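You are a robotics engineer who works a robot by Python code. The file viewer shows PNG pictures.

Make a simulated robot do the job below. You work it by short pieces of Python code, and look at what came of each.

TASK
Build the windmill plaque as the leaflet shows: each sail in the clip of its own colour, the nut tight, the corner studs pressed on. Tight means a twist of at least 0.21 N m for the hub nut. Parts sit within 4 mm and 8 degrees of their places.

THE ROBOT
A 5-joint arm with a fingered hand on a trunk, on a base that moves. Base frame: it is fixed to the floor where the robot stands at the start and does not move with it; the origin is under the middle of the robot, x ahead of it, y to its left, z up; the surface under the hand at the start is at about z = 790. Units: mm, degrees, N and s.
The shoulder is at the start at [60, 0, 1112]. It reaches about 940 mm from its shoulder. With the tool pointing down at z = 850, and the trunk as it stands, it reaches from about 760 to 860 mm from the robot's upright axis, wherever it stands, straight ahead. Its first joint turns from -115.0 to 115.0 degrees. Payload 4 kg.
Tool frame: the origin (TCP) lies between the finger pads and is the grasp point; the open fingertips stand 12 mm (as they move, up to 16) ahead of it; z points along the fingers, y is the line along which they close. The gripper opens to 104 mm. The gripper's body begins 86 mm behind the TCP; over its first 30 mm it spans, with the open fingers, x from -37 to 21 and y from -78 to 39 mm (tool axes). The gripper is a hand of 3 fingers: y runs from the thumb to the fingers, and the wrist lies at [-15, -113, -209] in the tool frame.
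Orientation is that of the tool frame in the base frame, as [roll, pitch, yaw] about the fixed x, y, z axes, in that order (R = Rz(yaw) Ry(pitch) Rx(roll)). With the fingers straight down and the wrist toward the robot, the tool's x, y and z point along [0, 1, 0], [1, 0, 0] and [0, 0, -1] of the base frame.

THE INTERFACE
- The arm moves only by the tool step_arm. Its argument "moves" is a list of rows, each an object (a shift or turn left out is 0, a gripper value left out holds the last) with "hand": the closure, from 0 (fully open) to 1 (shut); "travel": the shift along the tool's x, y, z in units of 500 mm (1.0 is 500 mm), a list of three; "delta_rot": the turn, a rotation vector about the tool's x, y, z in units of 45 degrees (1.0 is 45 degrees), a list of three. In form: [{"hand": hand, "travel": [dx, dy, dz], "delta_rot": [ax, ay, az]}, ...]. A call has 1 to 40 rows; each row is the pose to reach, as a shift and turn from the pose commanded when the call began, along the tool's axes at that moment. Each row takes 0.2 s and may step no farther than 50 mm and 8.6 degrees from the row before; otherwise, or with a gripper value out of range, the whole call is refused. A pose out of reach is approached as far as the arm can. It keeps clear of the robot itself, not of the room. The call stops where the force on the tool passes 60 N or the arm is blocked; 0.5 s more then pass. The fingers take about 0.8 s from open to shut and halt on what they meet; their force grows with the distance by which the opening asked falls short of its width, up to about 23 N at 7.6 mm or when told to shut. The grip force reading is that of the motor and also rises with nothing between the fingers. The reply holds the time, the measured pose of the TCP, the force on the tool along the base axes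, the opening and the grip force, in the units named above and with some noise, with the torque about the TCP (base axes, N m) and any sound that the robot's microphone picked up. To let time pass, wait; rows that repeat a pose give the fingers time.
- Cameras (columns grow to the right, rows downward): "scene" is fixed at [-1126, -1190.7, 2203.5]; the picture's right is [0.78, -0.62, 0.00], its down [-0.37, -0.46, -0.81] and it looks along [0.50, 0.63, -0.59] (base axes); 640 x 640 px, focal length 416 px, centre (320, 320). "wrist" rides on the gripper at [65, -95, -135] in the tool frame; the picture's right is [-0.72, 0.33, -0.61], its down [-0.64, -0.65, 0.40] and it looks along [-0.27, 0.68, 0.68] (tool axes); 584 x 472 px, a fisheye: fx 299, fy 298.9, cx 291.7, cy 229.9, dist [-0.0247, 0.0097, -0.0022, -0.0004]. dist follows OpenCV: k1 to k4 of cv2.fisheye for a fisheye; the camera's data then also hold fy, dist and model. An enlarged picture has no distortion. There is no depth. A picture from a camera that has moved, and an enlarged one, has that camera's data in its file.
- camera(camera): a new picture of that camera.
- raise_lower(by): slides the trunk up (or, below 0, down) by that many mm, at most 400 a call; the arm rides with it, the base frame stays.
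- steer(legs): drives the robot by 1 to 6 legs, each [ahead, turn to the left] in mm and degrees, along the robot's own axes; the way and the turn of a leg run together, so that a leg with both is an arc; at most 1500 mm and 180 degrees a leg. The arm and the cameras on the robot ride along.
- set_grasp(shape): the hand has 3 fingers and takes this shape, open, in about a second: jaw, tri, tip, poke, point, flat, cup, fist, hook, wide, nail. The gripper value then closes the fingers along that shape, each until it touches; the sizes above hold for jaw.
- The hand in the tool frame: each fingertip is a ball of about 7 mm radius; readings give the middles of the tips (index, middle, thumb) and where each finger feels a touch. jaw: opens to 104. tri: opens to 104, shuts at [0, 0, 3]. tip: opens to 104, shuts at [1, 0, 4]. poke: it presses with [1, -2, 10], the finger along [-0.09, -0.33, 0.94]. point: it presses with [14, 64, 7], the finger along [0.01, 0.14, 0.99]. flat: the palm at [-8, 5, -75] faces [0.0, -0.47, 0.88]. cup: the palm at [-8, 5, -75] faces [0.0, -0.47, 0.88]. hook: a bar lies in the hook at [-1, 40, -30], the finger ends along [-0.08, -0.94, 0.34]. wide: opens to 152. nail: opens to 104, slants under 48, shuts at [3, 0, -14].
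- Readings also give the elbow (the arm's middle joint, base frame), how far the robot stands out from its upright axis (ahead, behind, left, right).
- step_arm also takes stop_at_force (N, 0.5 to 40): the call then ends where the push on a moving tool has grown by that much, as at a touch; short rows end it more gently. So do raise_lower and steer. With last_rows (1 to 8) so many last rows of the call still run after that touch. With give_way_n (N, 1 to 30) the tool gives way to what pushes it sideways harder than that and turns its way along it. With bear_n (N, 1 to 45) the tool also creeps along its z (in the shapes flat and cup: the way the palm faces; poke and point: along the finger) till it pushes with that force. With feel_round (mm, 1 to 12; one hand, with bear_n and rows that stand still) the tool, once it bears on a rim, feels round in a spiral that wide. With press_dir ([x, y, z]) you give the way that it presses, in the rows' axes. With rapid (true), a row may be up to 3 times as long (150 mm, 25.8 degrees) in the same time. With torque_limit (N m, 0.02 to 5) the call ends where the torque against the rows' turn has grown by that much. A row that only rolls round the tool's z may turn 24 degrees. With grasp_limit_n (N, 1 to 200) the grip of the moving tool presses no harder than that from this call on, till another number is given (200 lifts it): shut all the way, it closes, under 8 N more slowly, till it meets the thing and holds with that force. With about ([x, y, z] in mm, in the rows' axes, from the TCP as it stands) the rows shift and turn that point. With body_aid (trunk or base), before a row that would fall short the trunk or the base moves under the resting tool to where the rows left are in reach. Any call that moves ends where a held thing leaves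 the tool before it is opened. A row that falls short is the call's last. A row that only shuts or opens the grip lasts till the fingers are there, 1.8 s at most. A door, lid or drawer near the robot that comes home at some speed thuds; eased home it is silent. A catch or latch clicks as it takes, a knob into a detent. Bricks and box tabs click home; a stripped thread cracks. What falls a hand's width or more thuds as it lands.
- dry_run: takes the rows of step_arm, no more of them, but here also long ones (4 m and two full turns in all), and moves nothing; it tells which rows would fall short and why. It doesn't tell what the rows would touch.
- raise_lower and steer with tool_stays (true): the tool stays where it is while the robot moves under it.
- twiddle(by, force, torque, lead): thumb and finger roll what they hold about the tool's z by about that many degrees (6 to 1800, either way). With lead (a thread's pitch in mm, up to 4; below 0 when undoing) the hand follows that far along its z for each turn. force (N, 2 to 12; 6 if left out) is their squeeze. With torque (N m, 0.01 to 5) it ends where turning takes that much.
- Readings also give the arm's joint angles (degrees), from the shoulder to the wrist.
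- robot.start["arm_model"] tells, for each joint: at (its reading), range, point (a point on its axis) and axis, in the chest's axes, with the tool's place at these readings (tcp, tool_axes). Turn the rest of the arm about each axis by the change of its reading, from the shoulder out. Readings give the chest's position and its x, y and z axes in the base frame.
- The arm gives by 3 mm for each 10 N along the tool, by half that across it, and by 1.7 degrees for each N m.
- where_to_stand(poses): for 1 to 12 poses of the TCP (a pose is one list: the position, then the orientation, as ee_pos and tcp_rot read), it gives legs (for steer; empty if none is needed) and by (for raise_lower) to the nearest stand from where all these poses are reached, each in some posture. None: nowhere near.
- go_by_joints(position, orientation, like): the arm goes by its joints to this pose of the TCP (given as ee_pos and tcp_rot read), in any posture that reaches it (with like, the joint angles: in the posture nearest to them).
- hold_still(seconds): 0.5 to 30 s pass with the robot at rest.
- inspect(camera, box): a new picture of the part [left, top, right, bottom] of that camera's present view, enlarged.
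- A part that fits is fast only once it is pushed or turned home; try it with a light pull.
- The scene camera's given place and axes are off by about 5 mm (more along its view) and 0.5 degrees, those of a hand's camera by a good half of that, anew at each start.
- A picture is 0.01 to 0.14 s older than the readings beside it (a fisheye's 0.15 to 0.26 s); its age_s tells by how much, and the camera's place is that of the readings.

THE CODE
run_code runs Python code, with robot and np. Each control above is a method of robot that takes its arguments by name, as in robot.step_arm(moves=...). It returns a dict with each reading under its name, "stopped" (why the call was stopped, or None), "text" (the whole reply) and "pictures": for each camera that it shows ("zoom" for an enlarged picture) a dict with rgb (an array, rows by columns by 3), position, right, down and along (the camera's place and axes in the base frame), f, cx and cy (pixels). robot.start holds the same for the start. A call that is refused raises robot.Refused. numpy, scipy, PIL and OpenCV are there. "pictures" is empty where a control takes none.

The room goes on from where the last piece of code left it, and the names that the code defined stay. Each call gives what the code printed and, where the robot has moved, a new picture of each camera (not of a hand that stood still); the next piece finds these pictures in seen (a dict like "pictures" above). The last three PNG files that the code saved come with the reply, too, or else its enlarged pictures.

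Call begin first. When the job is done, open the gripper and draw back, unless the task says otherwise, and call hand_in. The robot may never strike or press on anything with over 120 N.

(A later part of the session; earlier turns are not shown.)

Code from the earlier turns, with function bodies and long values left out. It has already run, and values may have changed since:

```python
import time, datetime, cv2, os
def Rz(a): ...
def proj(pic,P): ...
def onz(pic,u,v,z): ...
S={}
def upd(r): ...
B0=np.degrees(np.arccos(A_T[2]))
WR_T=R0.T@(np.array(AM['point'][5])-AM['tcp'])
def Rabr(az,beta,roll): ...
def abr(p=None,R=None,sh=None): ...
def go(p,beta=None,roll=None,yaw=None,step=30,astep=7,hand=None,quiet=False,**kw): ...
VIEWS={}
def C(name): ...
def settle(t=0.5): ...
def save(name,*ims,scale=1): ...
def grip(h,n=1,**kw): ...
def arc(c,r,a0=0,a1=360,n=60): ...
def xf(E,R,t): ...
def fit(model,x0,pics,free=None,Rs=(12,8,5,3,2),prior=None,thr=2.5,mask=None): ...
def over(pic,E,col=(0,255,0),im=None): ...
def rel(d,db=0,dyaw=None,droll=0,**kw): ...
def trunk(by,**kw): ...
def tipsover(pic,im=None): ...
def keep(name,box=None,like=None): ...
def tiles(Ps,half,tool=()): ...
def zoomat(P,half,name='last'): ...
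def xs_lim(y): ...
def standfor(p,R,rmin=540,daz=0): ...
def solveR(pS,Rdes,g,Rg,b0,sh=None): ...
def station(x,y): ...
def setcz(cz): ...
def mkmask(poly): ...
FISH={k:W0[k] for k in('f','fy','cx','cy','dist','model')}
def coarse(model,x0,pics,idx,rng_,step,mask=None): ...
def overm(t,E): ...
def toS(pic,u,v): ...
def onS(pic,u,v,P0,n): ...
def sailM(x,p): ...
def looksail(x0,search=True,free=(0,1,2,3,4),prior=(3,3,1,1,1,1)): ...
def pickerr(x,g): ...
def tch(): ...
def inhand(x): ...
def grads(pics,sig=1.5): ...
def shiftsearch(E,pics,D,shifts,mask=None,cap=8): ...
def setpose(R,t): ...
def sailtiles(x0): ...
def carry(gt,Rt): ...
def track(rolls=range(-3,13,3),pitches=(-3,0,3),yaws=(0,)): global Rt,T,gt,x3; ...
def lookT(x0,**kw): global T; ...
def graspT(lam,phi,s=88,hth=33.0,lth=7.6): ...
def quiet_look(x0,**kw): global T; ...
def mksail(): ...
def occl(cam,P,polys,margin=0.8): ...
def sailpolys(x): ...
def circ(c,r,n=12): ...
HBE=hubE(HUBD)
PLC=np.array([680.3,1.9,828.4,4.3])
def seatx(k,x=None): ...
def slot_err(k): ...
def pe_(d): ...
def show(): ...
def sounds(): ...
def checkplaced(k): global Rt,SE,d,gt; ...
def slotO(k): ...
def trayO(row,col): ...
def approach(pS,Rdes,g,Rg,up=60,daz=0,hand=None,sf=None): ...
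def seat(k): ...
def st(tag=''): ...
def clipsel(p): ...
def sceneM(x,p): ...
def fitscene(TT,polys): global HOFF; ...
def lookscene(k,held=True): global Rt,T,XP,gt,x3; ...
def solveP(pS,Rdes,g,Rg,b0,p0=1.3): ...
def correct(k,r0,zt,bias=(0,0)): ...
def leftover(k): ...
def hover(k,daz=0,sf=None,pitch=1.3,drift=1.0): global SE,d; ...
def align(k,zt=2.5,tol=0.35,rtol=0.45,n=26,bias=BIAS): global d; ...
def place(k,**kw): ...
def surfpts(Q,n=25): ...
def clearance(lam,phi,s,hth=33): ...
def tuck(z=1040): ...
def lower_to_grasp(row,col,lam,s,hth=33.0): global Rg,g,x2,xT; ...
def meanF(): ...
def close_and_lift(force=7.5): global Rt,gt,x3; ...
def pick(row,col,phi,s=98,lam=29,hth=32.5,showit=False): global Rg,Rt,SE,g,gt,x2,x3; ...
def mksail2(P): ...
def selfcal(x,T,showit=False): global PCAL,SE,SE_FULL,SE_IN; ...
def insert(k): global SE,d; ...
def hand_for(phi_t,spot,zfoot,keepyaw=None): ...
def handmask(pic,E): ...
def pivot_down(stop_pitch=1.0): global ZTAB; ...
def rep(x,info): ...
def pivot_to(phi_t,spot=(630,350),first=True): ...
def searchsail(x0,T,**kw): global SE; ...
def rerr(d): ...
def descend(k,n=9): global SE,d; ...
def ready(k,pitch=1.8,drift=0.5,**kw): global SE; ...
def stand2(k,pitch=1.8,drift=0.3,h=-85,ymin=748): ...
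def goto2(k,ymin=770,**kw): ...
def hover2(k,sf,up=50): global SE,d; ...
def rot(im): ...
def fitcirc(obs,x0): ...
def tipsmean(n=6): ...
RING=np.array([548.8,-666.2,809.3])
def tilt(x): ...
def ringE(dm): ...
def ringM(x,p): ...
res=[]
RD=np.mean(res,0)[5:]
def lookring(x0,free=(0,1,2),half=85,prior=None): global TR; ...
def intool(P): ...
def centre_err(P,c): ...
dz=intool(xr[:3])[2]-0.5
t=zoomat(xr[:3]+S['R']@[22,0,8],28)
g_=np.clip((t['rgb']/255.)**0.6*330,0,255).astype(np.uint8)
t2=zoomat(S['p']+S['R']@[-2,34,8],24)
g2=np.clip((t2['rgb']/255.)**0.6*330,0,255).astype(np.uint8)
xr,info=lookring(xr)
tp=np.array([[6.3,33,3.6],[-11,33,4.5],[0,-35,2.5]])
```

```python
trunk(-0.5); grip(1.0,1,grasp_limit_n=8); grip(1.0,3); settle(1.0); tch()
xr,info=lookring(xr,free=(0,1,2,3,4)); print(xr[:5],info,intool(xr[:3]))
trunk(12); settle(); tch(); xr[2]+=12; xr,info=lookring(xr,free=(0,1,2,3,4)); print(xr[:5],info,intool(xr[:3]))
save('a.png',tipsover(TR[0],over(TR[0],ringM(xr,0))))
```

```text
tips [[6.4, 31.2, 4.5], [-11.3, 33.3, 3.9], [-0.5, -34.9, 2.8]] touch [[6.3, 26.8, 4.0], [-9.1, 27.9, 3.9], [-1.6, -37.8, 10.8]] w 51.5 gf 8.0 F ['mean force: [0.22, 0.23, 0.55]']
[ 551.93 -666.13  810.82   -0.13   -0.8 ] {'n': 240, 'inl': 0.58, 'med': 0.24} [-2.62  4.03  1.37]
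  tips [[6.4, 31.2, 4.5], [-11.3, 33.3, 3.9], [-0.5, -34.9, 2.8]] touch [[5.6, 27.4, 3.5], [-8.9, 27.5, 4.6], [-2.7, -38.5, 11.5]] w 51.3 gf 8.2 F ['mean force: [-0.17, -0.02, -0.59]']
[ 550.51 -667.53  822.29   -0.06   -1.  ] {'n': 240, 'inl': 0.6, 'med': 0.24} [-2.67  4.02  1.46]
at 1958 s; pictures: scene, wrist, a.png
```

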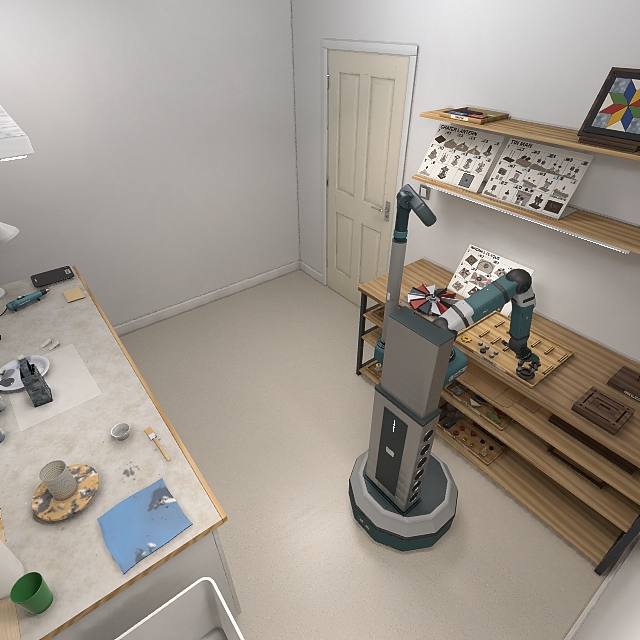

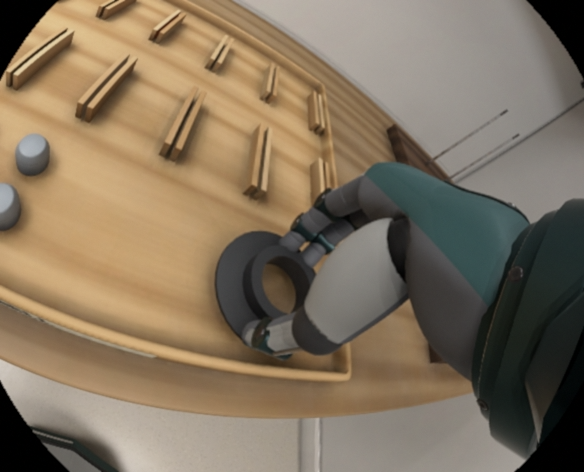

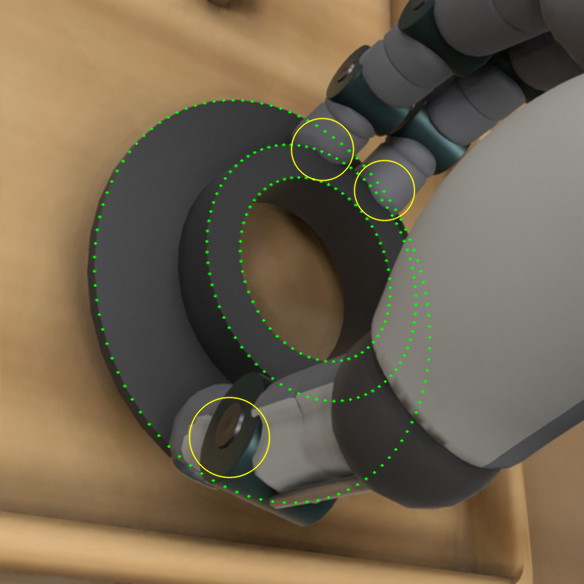

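```python
trunk(-12,stop_at_force=2.5); settle(); grip(0.42,3); settle(); tch(); trunk(1.2); settle()
xr[2]-=12; xr[3:5]=0
for i in range(4):
    xr,info=lookring(xr); e=centre_err(xr[:3],(-2.4,0.3)); print(xr[:3],info,e,intool(xr[:3]))
    if np.linalg.norm(e)<0.8: break
    rel(e); settle()
print('tip depth below top',[xr[2]-(S['p']+S['R']@t)[2] for t in tp],abr()); tch()
grip(1.0,1,grasp_limit_n=8); grip(1.0,3); settle(1.0); tch()
xr,info=lookring(xr,free=(0,1,2,3,4)); print(xr[:5],info,intool(xr[:3]))
trunk(12); settle(); tch(); xr[2]+=12; xr,info=lookring(xr,free=(0,1,2,3,4)); print(xr[:5],info,intool(xr[:3]))
save('a.png',tipsover(TR[0],over(TR[0],ringM(xr,0))))
```

```text
tips [[5.9, 36.7, 4.4], [-11.0, 37.2, 4.0], [-0.3, -38.7, 2.5]] touch None w 61.4 gf 0.1 F ['mean force: [0.2, -0.12, 0.4]']
[ 549.43 -666.88  808.95] {'n': 240, 'inl': 0.62, 'med': 0.23} [ 2.71 -1.78  0.  ] [-2.99  3.49  3.11]
[ 550.3  -667.09  809.4 ] {'n': 240, 'inl': 0.61, 'med': 0.21} [ 1.12 -0.55  0.  ] [-2.47  1.54  2.94]
[ 550.95 -667.36  808.75] {'n': 240, 'inl': 0.65, 'med': 0.2} [-0.18  0.21  0.  ] [-2.27  0.05  2.67]
tip depth below top [np.float64(-0.08602259755093655), np.float64(0.7911643689915309), np.float64(0.9274149610981794)] (np.float64(-22.802266254818704), np.float64(38.785544800445344), np.float64(-0.020010512051053638), np.float64(-0.11233361501912639))
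  tips [[5.9, 36.7, 4.4], [-11.0, 37.2, 4.0], [-0.6, -39.2, 2.3]] touch None w 61.1 gf 0.1 F ['mean force: [-0.31, -0.03, 0.28]']
  tips [[5.9, 28.4, 4.0], [-12.0, 28.2, 4.6], [1.4, -32.6, 2.9]] touch [[6.1, 22.5, 3.0], [-8.8, 23.1, 3.9], [1.3, -27.7, 3.0]] w 45.5 gf 8.4 F ['mean force: [0.02, 0.17, -0.06]']
[ 550.71 -666.88  809.24   -0.12   -0.89] {'n': 240, 'inl': 0.66, 'med': 0.17} [-2.08 -0.44  2.28]
  tips [[5.9, 28.4, 4.0], [-12.0, 28.2, 4.6], [1.4, -32.6, 2.9]] touch [[6.4, 22.1, 2.8], [-8.7, 23.1, 3.8], [0.8, -27.7, 2.7]] w 45.5 gf 7.8 F ['mean force: [0.18, 0.22, -0.72]']
[ 551.48 -666.37  820.75    0.06   -0.9 ] {'n': 240, 'inl': 0.64, 'med': 0.19} [-2.09 -0.3   2.49]
at 1969 s; pictures: scene, wrist, a.png
```

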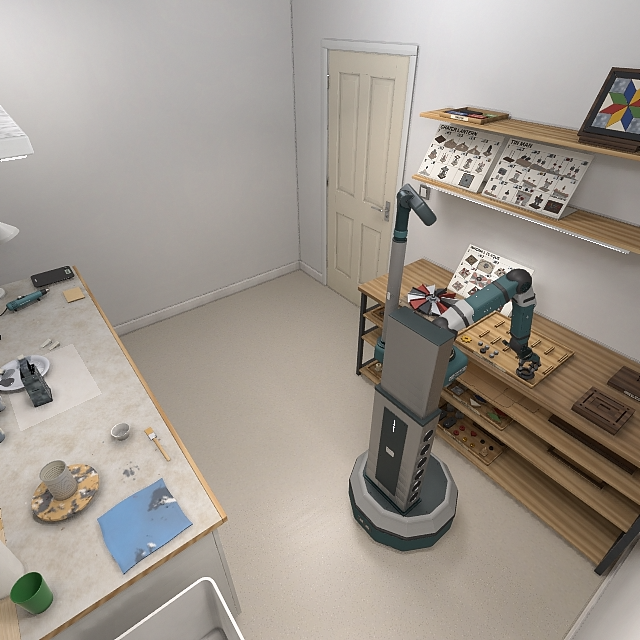

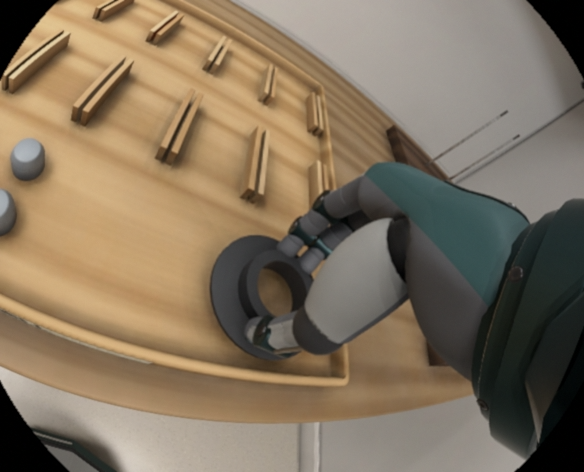

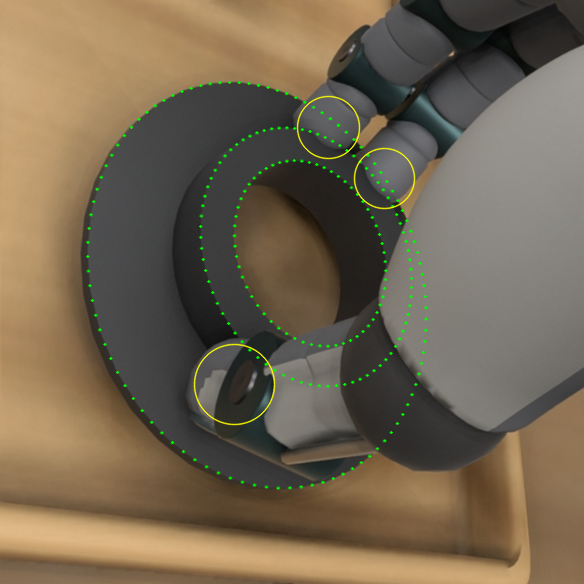

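```python
def holdring():
    global xr,cin
    x0=xr.copy(); x0[:3]=S['p']+S['R']@cin
    xr,info=lookring(x0,free=(0,1,2,3,4)); cin=intool(xr[:3]); print('ring',xr[:5],info['inl'],'in tool',cin); return info
cin=intool(xr[:3])
trunk(35); settle(3); holdring()
go([560,-300,870],B0+1.5,0,quiet=True); upd(robot.steer(legs=[[95,0]])); settle(); holdring()
trunk(30); go([PLC[0],PLC[1],900],B0+1.5,0); settle(); xr[3:5]=0; holdring(); tch()
save('a.png',tipsover(TR[0],over(TR[0],ringM(xr,0))))
```

```text
ring [ 549.92 -667.07  856.84    2.18   -1.79] 0.62 in tool [-2.17 -0.29  2.77]
ring [ 659.16 -300.16  867.37    0.67    0.28] 0.65 in tool [-1.75 -0.17  3.14]
go t 1981.7 p [679.1   4.4 900.5] abr [41.69 38.3  -0.15 -0.12] F [ 0.4 -0.1 -0.5] T [-0.02 -0.01 -0.01] w 42.5 gf 8.1 q [-41.3  66.6  72.1   2.9  -0.1] base [ 103.2 -474.3    0.3] cz 1249.1  
ring [683.39   2.31 896.84   0.4    0.16] 0.62 in tool [-2.25 -0.11  3.25]
  tips [[5.9, 28.4, 4.0], [-12.0, 28.2, 4.6], [0.2, -32.5, 3.3]] touch [[4.9, 23.2, 3.8], [-8.6, 23.3, 3.8], [0.5, -27.0, 2.8]] w 42.5 gf 7.4 F ['mean force: [-0.38, 0.03, -0.12]']
at 1982 s; pictures: scene, wrist, a.png
```

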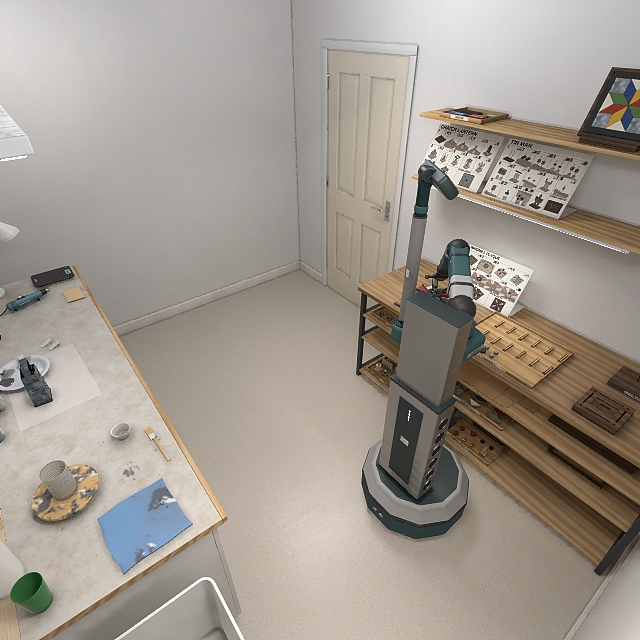

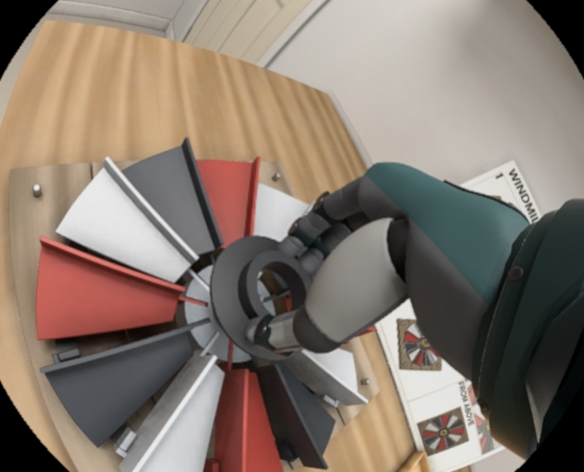

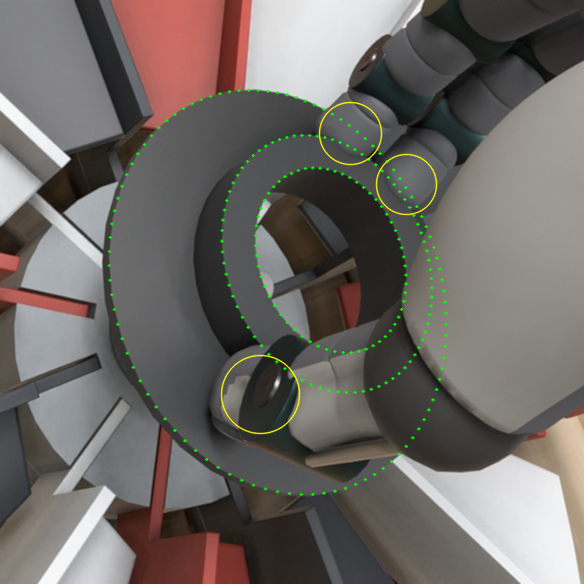

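```python
def hubM(x,p): return xf(HBE,Rz(x[3]),x[:3])
SAILP=sum([sailpolys(seatx(j)) for j in range(12)],[])
def lookhub(x0,polys,free=(0,1,2),half=62,T_=None,rng=4,prior=(3,3,1.0,0.5),model=hubM,m2=None):
    global TH,mkH
    TH=T_ or tiles([x0[:3]-[0,0,10]],half)
    pl=SAILP+polys+[circ([x0[0],x0[1],x0[2]-d_],17.4) for d_ in (0.5,5,10)]
    def mkH(p,E):
        m=~occl(p['position'],E[:,:3],pl)&hm(p,E)
        return m if m2 is None else m&m2(p,E)
    x=np.array(x0,float); sh=np.array([[a,b,0] for a in np.arange(-rng,rng+.1,0.5) for b in np.arange(-rng,rng+.1,0.5)])
    x[:3]+=sh[shiftsearch(model(x,0),TH,grads(TH),sh,mkH).argmax()]
    x,info=fit(model,x,TH,free=list(free),Rs=(8,5,3,2),mask=mkH,prior=prior); info['n']=int(info['n']*info['inl']); return x,info
def hm(p,E):
    """hand mask: fixed outline of the palm and thumb base, plus balls round the tips"""
    q=dict(FISH); q.update({k:p[k] for k in('position','right','down','along')})
    u=proj(q,E[:,:3]); ok=np.array([cv2.pointPolygonTest(PALM,(float(a),float(b)),False)<0 for a,b in u])
    V=E[:,:3]-p['position']; V/=np.linalg.norm(V,axis=1)[:,None]
    for t,rad,back in zip(S['r']['fingertips'],(9,9,11),([0,14,-30],[0,14,-30],[-6,-12,-30])):
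        for s in (0,0.33,0.66,1):
            c=p['tp']+p['tR']@(np.array(t)+s*np.array(back))-p['position']; ok&=np.linalg.norm(np.cross(V,c),axis=1)>rad+2*s
    return ok
PALM=np.array([[300,300],[312,270],[290,235],[320,195],[365,160],[430,165],[530,205],[584,190],[584,472],[500,460],[470,390],[410,305],[340,350],[310,360],[292,335]],np.float32)
def ringpolys(): return [circ(xr[:3]-[0,0,13.5],43),circ(xr[:3]-[0,0,11],42)]
v=S['R']@[-14,22,0]; rel([v[0],v[1],0]); settle(); holdring()
xh,ih=lookhub(np.r_[PLC[0]+0.5,PLC[1]-0.7,851.6,4.3],ringpolys(),free=(0,1,2,3)); print(xh,ih)
E=hubM(xh,0); im1=over(TH[0],E[mkH(TH[0],E)])
e=xh[:3]-xr[:3]; rel([e[0],e[1],0]); trunk(-(xr[2]-15-xh[2]-5),stop_at_force=2); settle(); holdring()
xh2,ih=lookhub(xh,ringpolys(),T_=TR,free=(0,1,2),prior=(3,3,0.4,0.5)); print(xh2,ih,'err',xh2[:3]-xr[:3])
E=hubM(xh2,0); save('a.png',im1,over(TR[0],E[mkH(TR[0],E)],(255,0,255),over(TR[0],ringM(xr,0))))
```

```text
ring [707.91   4.89 897.03   0.29   0.15] 0.64 in tool [-2.26 -0.12  3.19]
[679.18   1.9  851.57   4.35] {'n': 189, 'inl': 0.55, 'med': 0.32}
ring [679.64   2.93 870.93   0.72   0.35] 0.64 in tool [-2.07 -0.21  3.08]
[679.74   2.67 850.31   4.35] {'n': 37, 'inl': 0.11, 'med': 0.24} err [  0.11  -0.25 -20.62]
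at 1987 s; pictures: scene, wrist, a.png
```

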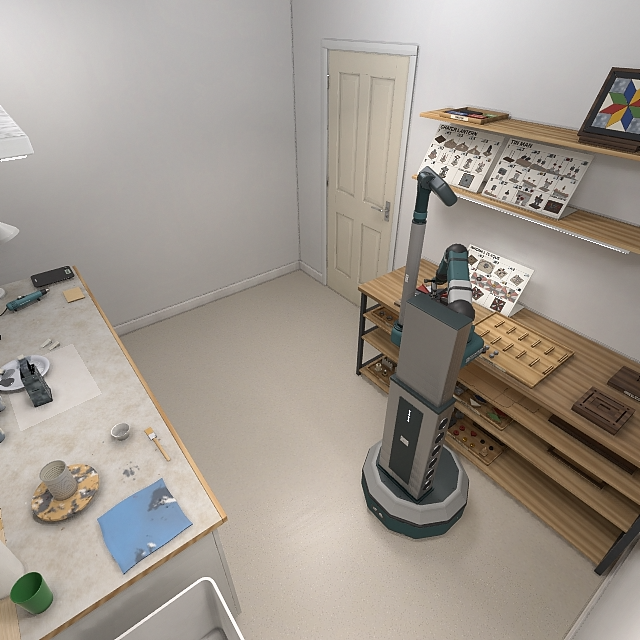

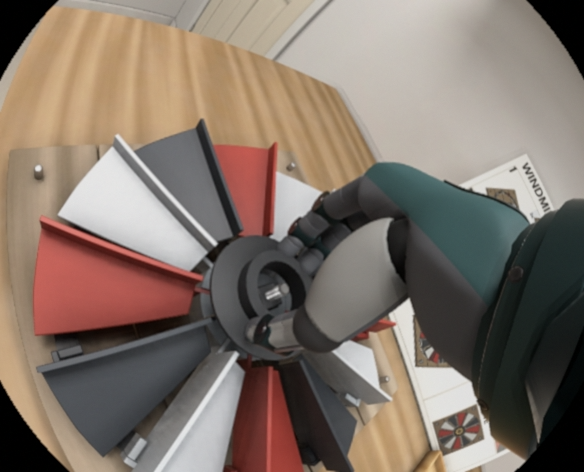

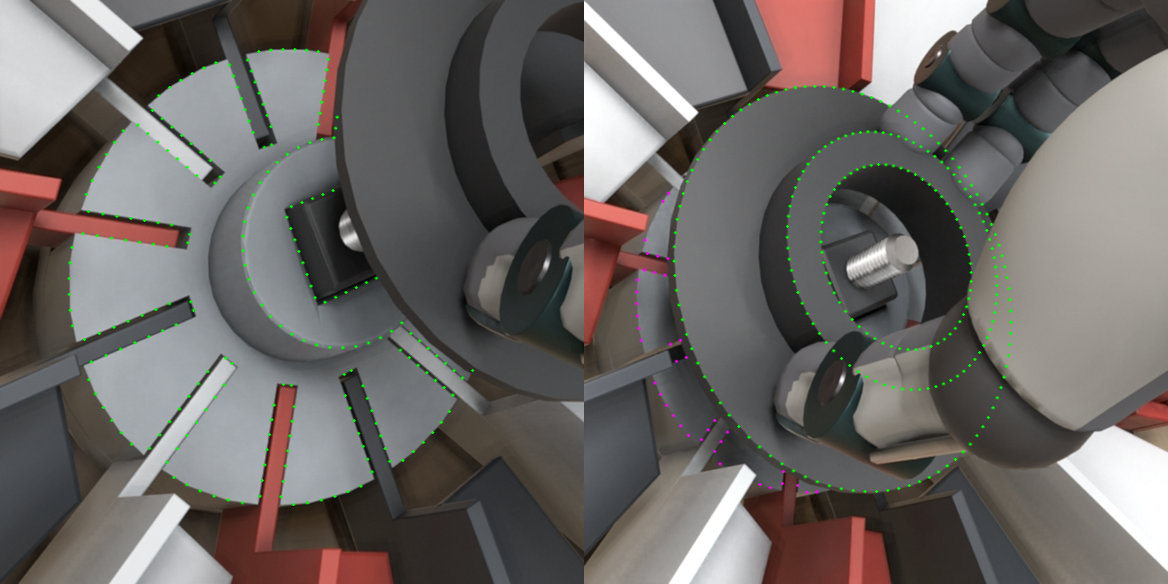

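```python
for dz in (8,7,5,4):
    trunk(-dz,stop_at_force=2.5); s_=S['r']['stopped']; sounds(); settle(); holdring(); print(S['F'])
    if s_: break
tch(); save('a.png',over(TR[0],ringM(xr,0)))
```

```text
ring [679.41   2.53 863.25   0.04  -0.54] 0.64 in tool [-1.95 -0.26  2.82]
[-0.6  0.5  0.9]
  (force stop) trunk [677.2   4.8 866.3] [0.5 0.7 1.1]
ring [679.19   2.79 863.03  -0.18  -1.63] 0.59 in tool [-1.79 -0.52  2.52]
[0.7 0.3 0.8]
  tips [[5.9, 28.4, 4.0], [-12.0, 28.2, 4.6], [0.3, -32.7, 3.7]] touch [[6.6, 23.3, 4.5], [-9.8, 23.4, 3.7], [0.7, -27.2, 2.4]] w 42.9 gf 7.6 F ['mean force: [0.04, -0.16, 1.97]']
at 1990 s; pictures: scene, wrist, a.png
```

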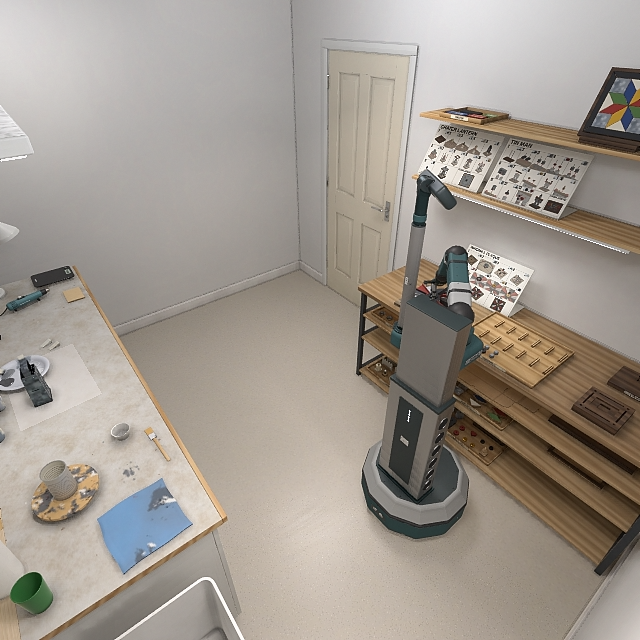

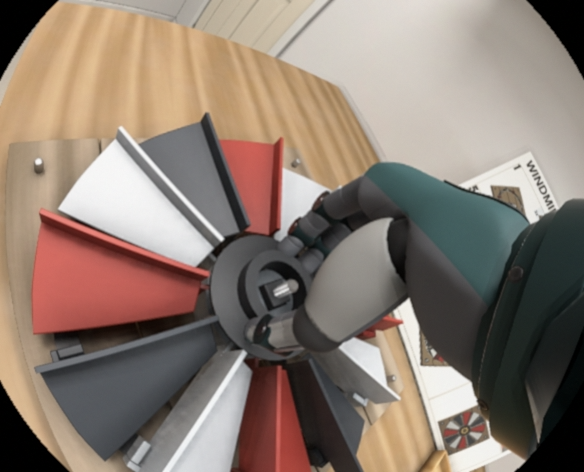

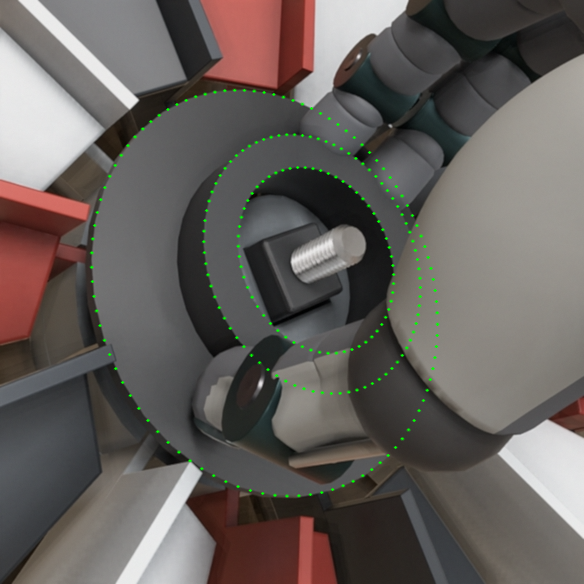

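```python
t=zoomat([680,2,853],42); xr2,info=fit(ringM,xr,[t],free=[0,1,2],thr=1.0,Rs=(12,8,5,3,2)); print(xr2[:5],info)
def br(t): return np.clip((t['rgb']/255.)**0.6*300,0,255).astype(np.uint8)
im=br(t); im2=over(t,xf(arc([0,0,-14.6],18.83,n=90),tilt(xr2),xr2[:3]),(0,255,0),im.copy()); im2=over(t,xf(HBE[:80],Rz(4.3),xh2[:3]+xr2[:3]-xr[:3]),(255,0,255),im2)
save('a.png',im,im2); print(t['position'],t['right'],t['down'])
```

```text
[679.07   2.78 863.18  -0.18  -1.63] {'n': 240, 'inl': 0.32, 'med': 0.29}
[ 559.08  -14.72 1000.82] [ 0.71 -0.33  0.62] [-0.05 -0.9  -0.43]
at 1990 s; pictures: a.png
```

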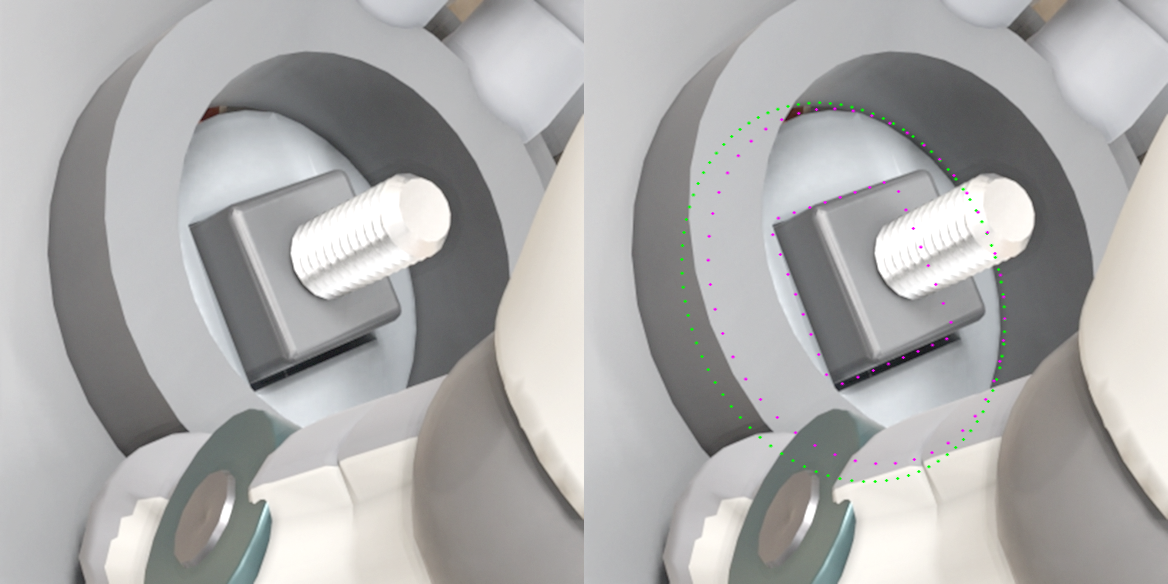

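```python
def relhub():
    """hub place from the post, boss edge and slots seen in the ring's picture"""
    x,i=lookhub(xh2,[],T_=TR,free=(0,1),prior=(3,3,0.4,0.5),rng=2,m2=throughring); return x,i
def throughring(p,E):
    o=p['position']; ok=np.ones(len(E),bool)
    def rad(z): t=(z-o[2])/(E[:,2]-o[2]); return np.linalg.norm((o+t[:,None]*(E[:,:3]-o))[:,:2]-xr[:2],axis=1)
    r1=rad(xr[2]); r2=rad(xr[2]-14.6)
    return ((r1<18.3)&((r2<19.5)|(E[:,2]>xr[2]-14.6)))|((r2>43)&(rad(xr[2]-12.7)>43))
trunk(1.5); rel([1.3,-0.2,0]); settle(); holdring(); print(meanF())
for dz in (4,):
    trunk(-dz,stop_at_force=2.5); s_=S['r']['stopped']; sounds(); settle(); holdring(); print(meanF())
t=zoomat([680,2,853],42); save('a.png',br(t))
```

```text
ring [679.41   1.84 864.81   0.13  -0.82] 0.61 in tool [-1.82 -0.54  2.67]
[-0.19  0.25 -0.41]
  (force stop) trunk [677.6   4.9 866.6] [ 0.5 -0.3 -0.2]
ring [680.8    2.71 862.24  -0.31  -1.38] 0.61 in tool [-1.81 -0.31  2.86]
[ 0.63  0.21 -0.28]
at 1993 s; pictures: scene, wrist, a.png
```

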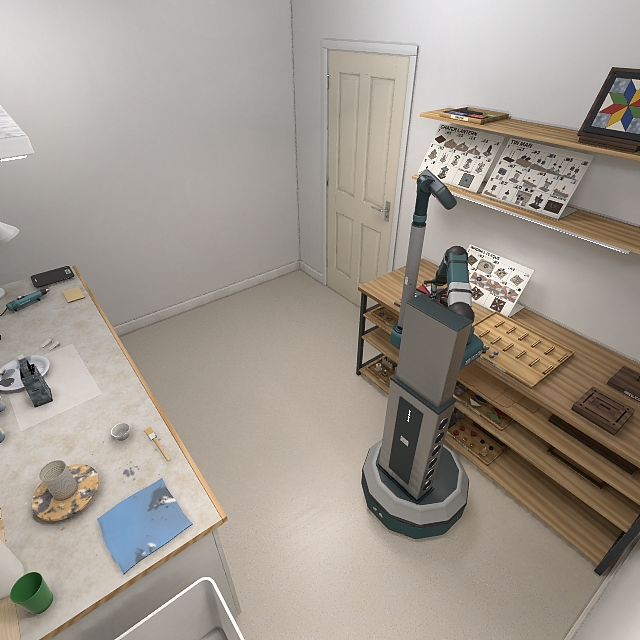

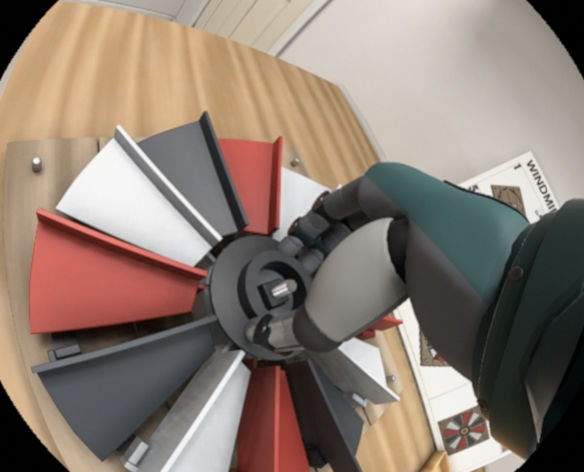

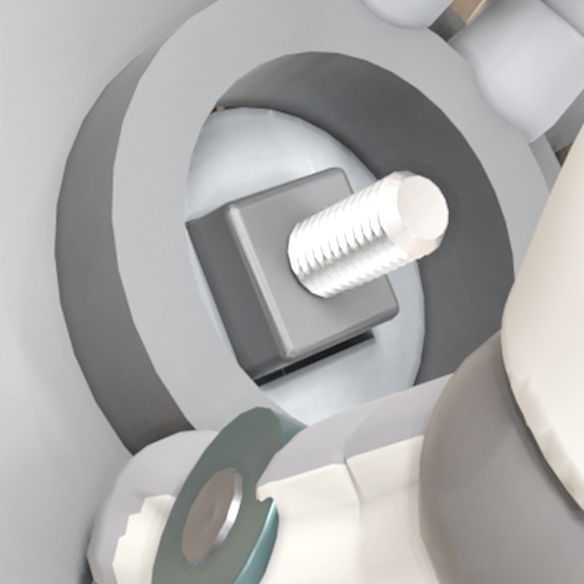

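```python
RD0=RD.copy()
for sc in (1.0,0.988):
    RD=RD0*sc; xr[:3]=xr[:3]+(TR[0]['position']-xr[:3])*(1-sc); cin=intool(xr[:3]); holdring()
    t=TR[0]
    x,i=lookhub(np.r_[680,2,851,4.3],[],T_=TR,free=(0,1,2),prior=(3,3,1.0,0.5),rng=2,m2=throughring); print(sc,x,i,'hub-ring',x[:3]-xr[:3])
E=hubM(x,0); save('a.png',over(t,E[mkH(t,E)],(255,0,255),over(t,ringM(xr,0),im=br(t))),scale=1.5)
```

```text
ring [680.77   2.66 862.34  -0.3   -1.46] 0.6 in tool [-1.83 -0.35  2.77]
1.0 [679.6    2.25 851.19   4.3 ] {'n': 55, 'inl': 0.16, 'med': 0.22} hub-ring [ -1.17  -0.41 -11.15]
ring [679.31   2.45 864.    -0.27  -1.41] 0.6 in tool [-1.02 -1.54  1.08]
0.988 [679.6    2.25 851.17   4.3 ] {'n': 55, 'inl': 0.16, 'med': 0.26} hub-ring [  0.29  -0.2  -12.83]
at 1993 s; pictures: a.png
```

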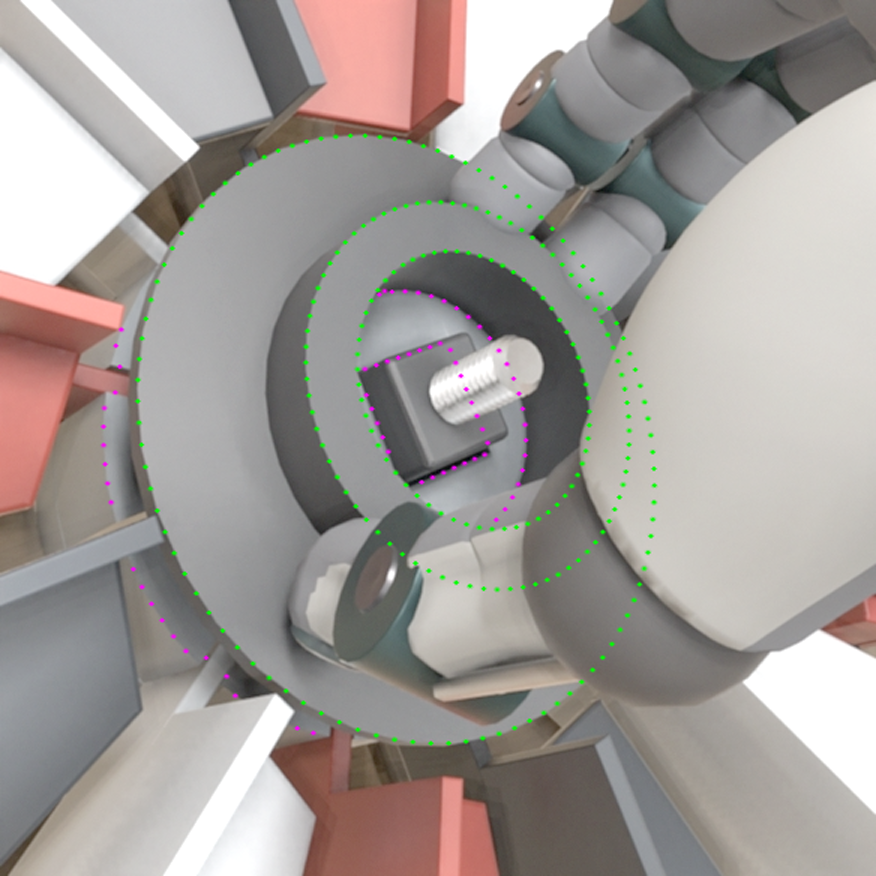

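```python
def avgFT(n=12):
    F=[];Tq=[]
    for _ in range(n):
        upd(robot.hold_still(seconds=0.5)); F.append(meanF()); Tq.append(S['T'])
    return np.mean(F,0),np.mean(Tq,0)
RD=RD0*0.995
trunk(1.5); F0,T0=avgFT(12); holdring()
trunk(-3.0); F1,T1=avgFT(12); holdring()
print(F0,np.round(T0*1000),F1,np.round(T1*1000)); dF=F1-F0; dT=(T1-T0)*1000; print(dF,dT,'contact xy from TCP',np.array([-dT[1],dT[0]])/dF[2],'ring centre from TCP',(xr[:3]-S['p'])[:2])
tch(); save('a.png',over(TR[0],ringM(xr,0),im=br(TR[0])))
```

```text
ring [677.27   0.76 868.83  -1.4    0.21] 0.42 in tool [-0.36 -4.3  -2.84]
ring [677.51   1.66 865.85  -1.3   -0.41] 0.4 in tool [-0.21 -4.23 -2.5 ]
[-0.15  0.03 -0.22] [ 1.  1. -6.] [ 0.24 -0.22 -0.2 ] [3. 6. 1.]
[ 0.4  -0.25  0.02] [2.5  5.   6.67] contact xy from TCP [-206.9   103.45] ring centre from TCP [-3.07 -3.  ]
  tips [[6.0, 28.0, 3.5], [-12.0, 28.2, 4.6], [-0.1, -32.8, 3.0]] touch [[5.9, 22.9, 4.3], [-9.0, 22.7, 3.8], [0.9, -26.7, 2.8]] w 43.2 gf 7.6 F ['mean force: [0.74, -0.23, -0.04]']
at 2006 s; pictures: scene, wrist, a.png
```

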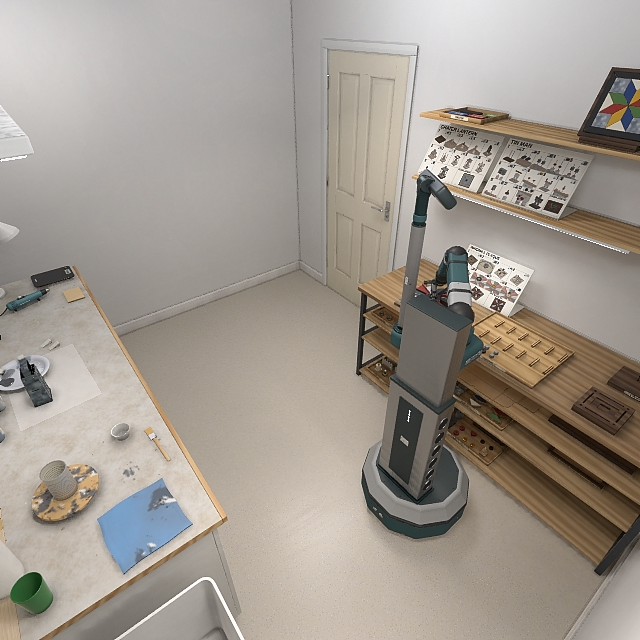

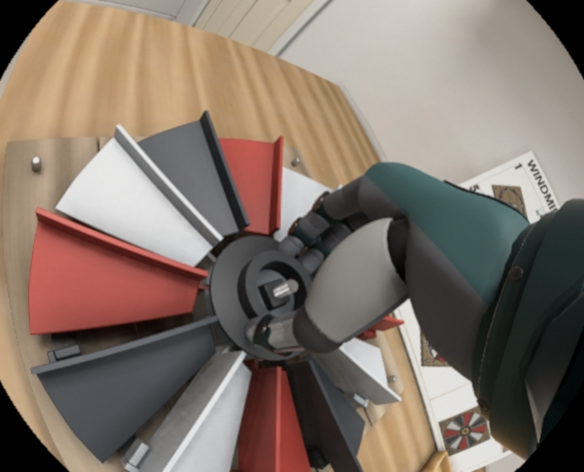

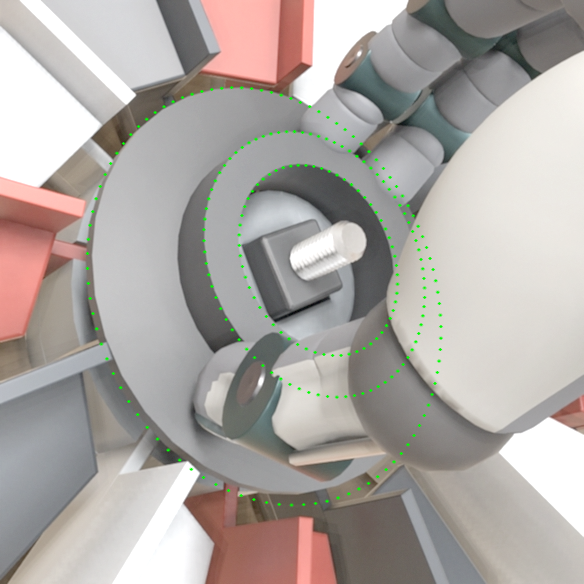

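```python
RD=RD0.copy(); cin=np.array([-1.83,-0.35,2.77]); xr[3:5]=[-0.3,-1.2]; holdring()
for dz in (4,4,3,3):
    trunk(-dz,stop_at_force=3.5); s_=S['r']['stopped']; sounds(); settle(1.0); holdring(); print(meanF())
    if s_: break
tch(); save('a.png',over(TR[0],ringM(xr,0),im=br(TR[0])))
```

```text
ring [681.57   3.05 860.78  -0.71  -1.24] 0.61 in tool [-1.84 -0.39  2.67]
ring [680.64   3.73 857.48  -0.5   -1.16] 0.6 in tool [-1.95 -0.31  2.66]
[ 0.61  0.05 -0.25]
ring [682.74   2.39 852.98  -0.43  -1.08] 0.59 in tool [-1.95 -0.27  2.71]
[ 0.56 -0.37 -0.46]
ring [681.39   1.87 850.07  -0.34  -0.9 ] 0.61 in tool [-1.86 -0.34  2.63]
[ 0.45 -0.84  0.6 ]
ring [680.74   2.67 848.54  -0.25  -1.07] 0.57 in tool [-1.54 -0.44  2.64]
[ 0.06 -1.22  2.6 ]
  tips [[6.0, 28.0, 3.5], [-10.6, 26.8, 3.5], [0.2, -32.8, 2.9]] touch [[6.6, 23.7, 3.6], [-9.2, 23.2, 4.2], [0.9, -26.8, 3.3]] w 42.9 gf 8.0 F ['mean force: [0.06, -1.22, 2.6]']
at 2014 s; pictures: scene, wrist, a.png
```

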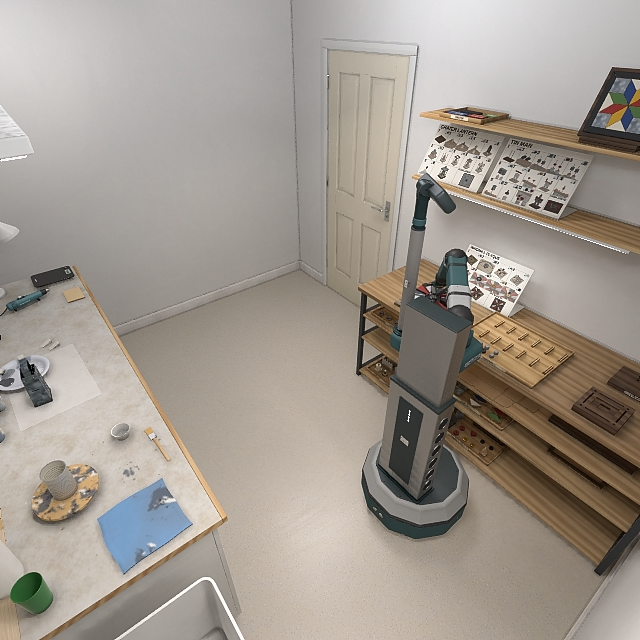

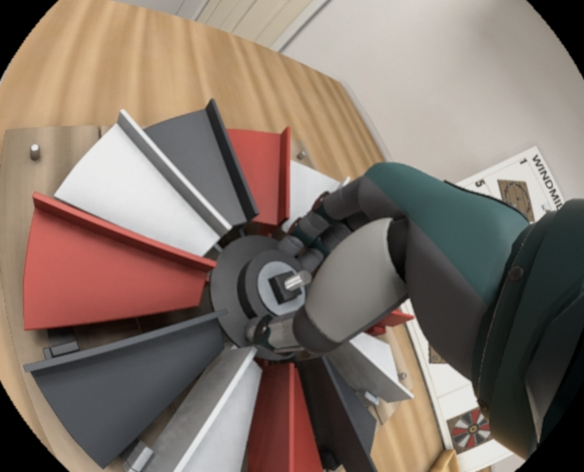

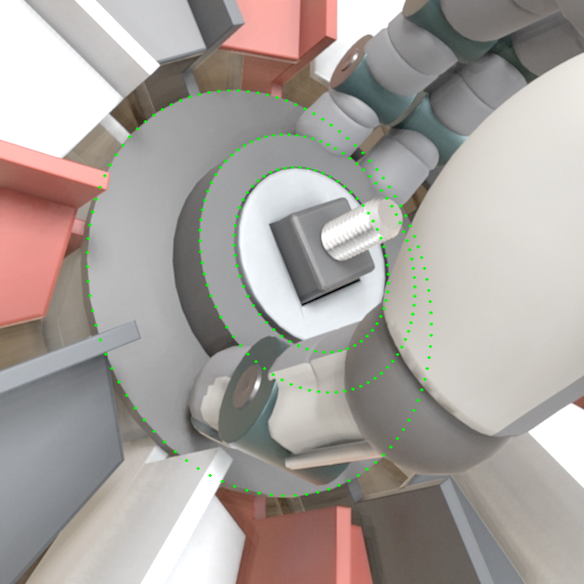

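```python
trunk(0.7); grip(0.47,3); settle(); tch(); trunk(30,stop_at_force=4); settle(); tch()
v=S['R']@[-10,15,0]; rel([v[0],v[1],10]); settle()
t=zoomat([680,2,850],62); x,info=fit(ringM,np.r_[680.5,2,849,0,0,RD0],[t],free=[0,1,2,3,4],thr=1.0,Rs=(16,12,8,5,3,2),mask=hm); print(x[:5],info)
save('a.png',br(t))
```

```text
tips [[5.5, 34.9, 3.6], [-11.0, 35.9, 3.4], [-0.5, -37.1, 3.3]] touch [None, [-5.6, 49.3, -4.6], None] w 56.9 gf 0.2 F ['mean force: [1.97, -1.8, 1.12]']
  tips [[5.5, 34.9, 3.6], [-11.0, 33.9, 4.1], [-0.5, -37.1, 3.3]] touch None w 56.1 gf 0.0 F ['mean force: [-0.34, -0.71, -0.25]']
[680.44   2.88 847.02  -0.03  -0.14] {'n': 240, 'inl': 0.77, 'med': 0.25}
at 2021 s; pictures: scene, wrist, a.png
```

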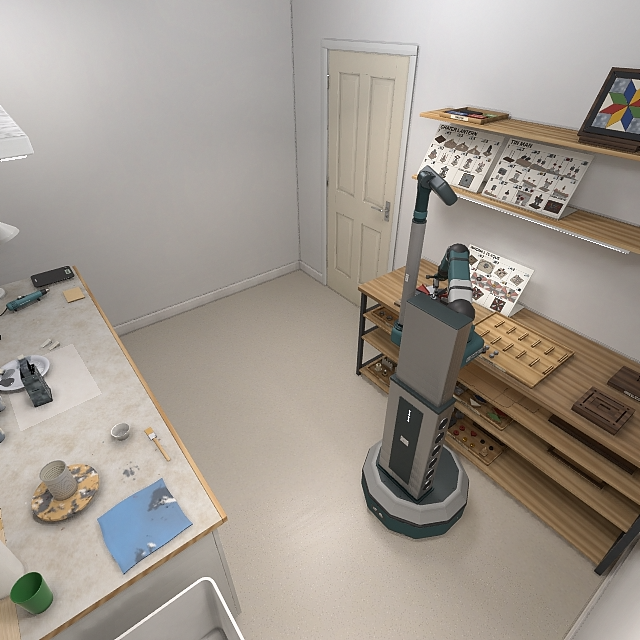

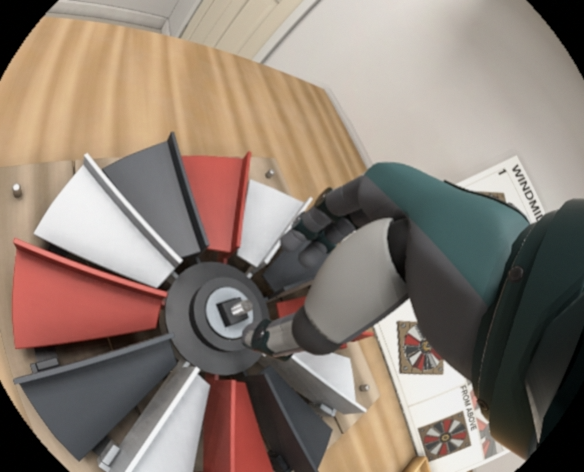

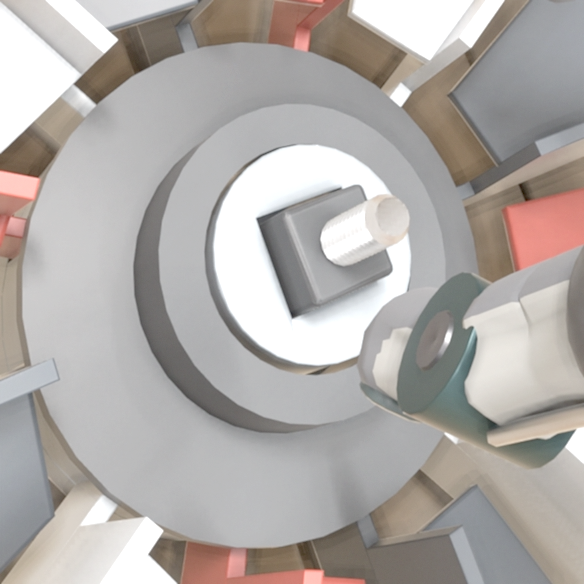

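```python
VIEWS['post1']=VIEWS['last']
rel([30,-40,10]); settle(); zoomat([680,2,860],36,'post2')
rel([-30,90,-5]); settle(); zoomat([680,2,860],36,'post3')
save('a.png',br(C('post2')),br(C('post3')))
def standdown(P,yaw,r=560,c=(0,0)):
    R=Rabr(yaw,B0,0); w=np.array(P,float)-R@[c[0],c[1],0]+R@WR_T; u=np.array([np.cos(np.radians(yaw)),np.sin(np.radians(yaw))])
    return w[:2]-(r-113)*u-[60,0]
STAR=np.array([559.4,-327.2,804.5]); b=standdown(STAR,11.8,600); print(b)
go([600,-250,960],B0,0,quiet=True); station(*b); go([STAR[0],STAR[1],900],B0,0)
for shp in ('nail','tip'):
    upd(robot.set_grasp(shape=shp))
    for h in (0.3,0.45,0.6,0.7,0.8,0.9):
        grip(h,2); print(shp,h,S['w'],S['r']['fingertips'])
    grip(0.5,2); settle(); keep(shp)
save('b.png',C('nail'),C('tip'))
```

```text
[ -85.27 -464.76]
station [ -85.27 -464.76] [ -87.9  -464.9    -0.03] 
go t 2032.1 p [ 560.8 -326.9  898.5] abr [11.91 36.7  -0.03 -0.15] F [ 0.5 -0.8 -0.3] T [ 0.03 -0.02 -0.01] w 56.1 gf 0.0 q [-11.9  52.9  99.3  -8.9   0.1] base [ -84.7 -466.5   -0.2] cz 1230.5  
nail 0.3 75.7 [[0.0, 43.5, 4.4], [-8.1, -3.8, -46.8], [0.0, -44.7, 2.8]]
nail 0.45 58.3 [[0.1, 29.0, -5.8], [-9.2, -3.9, -50.9], [-0.1, -29.9, -7.0]]
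nail 0.6 43.0 [[1.3, 28.2, -13.4], [-9.8, -4.6, -47.1], [2.0, -29.2, -14.4]]
nail 0.7 31.3 [[1.4, 22.9, -13.8], [-9.8, -4.6, -47.1], [2.0, -23.2, -15.0]]
nail 0.8 21.9 [[2.4, 17.3, -14.8], [-9.8, -4.6, -47.1], [1.7, -17.3, -14.7]]
nail 0.9 12.0 [[3.0, 13.2, -14.4], [-9.8, -4.6, -47.1], [2.7, -13.8, -15.3]]
tip 0.3 73.5 [[0.3, 42.4, 4.4], [-9.8, -4.6, -47.1], [-0.1, -43.3, 2.5]]
tip 0.45 55.4 [[0.2, 33.4, 4.1], [-9.8, -4.6, -47.1], [-0.2, -35.8, 3.2]]
tip 0.6 41.0 [[0.1, 26.6, 4.2], [-9.8, -4.6, -47.1], [0.2, -29.5, 2.9]]
tip 0.7 28.6 [[0.7, 22.4, 5.5], [-9.6, -3.9, -48.4], [-0.2, -23.2, 2.8]]
tip 0.8 21.5 [[0.3, 17.2, 4.1], [-8.8, -3.7, -47.5], [0.1, -17.8, 3.2]]
tip 0.9 9.1 [[1.0, 12.0, 4.6], [-8.8, -3.7, -47.5], [0.3, -12.2, 2.1]]
at 2053 s; pictures: scene, wrist, a.png, b.png
```

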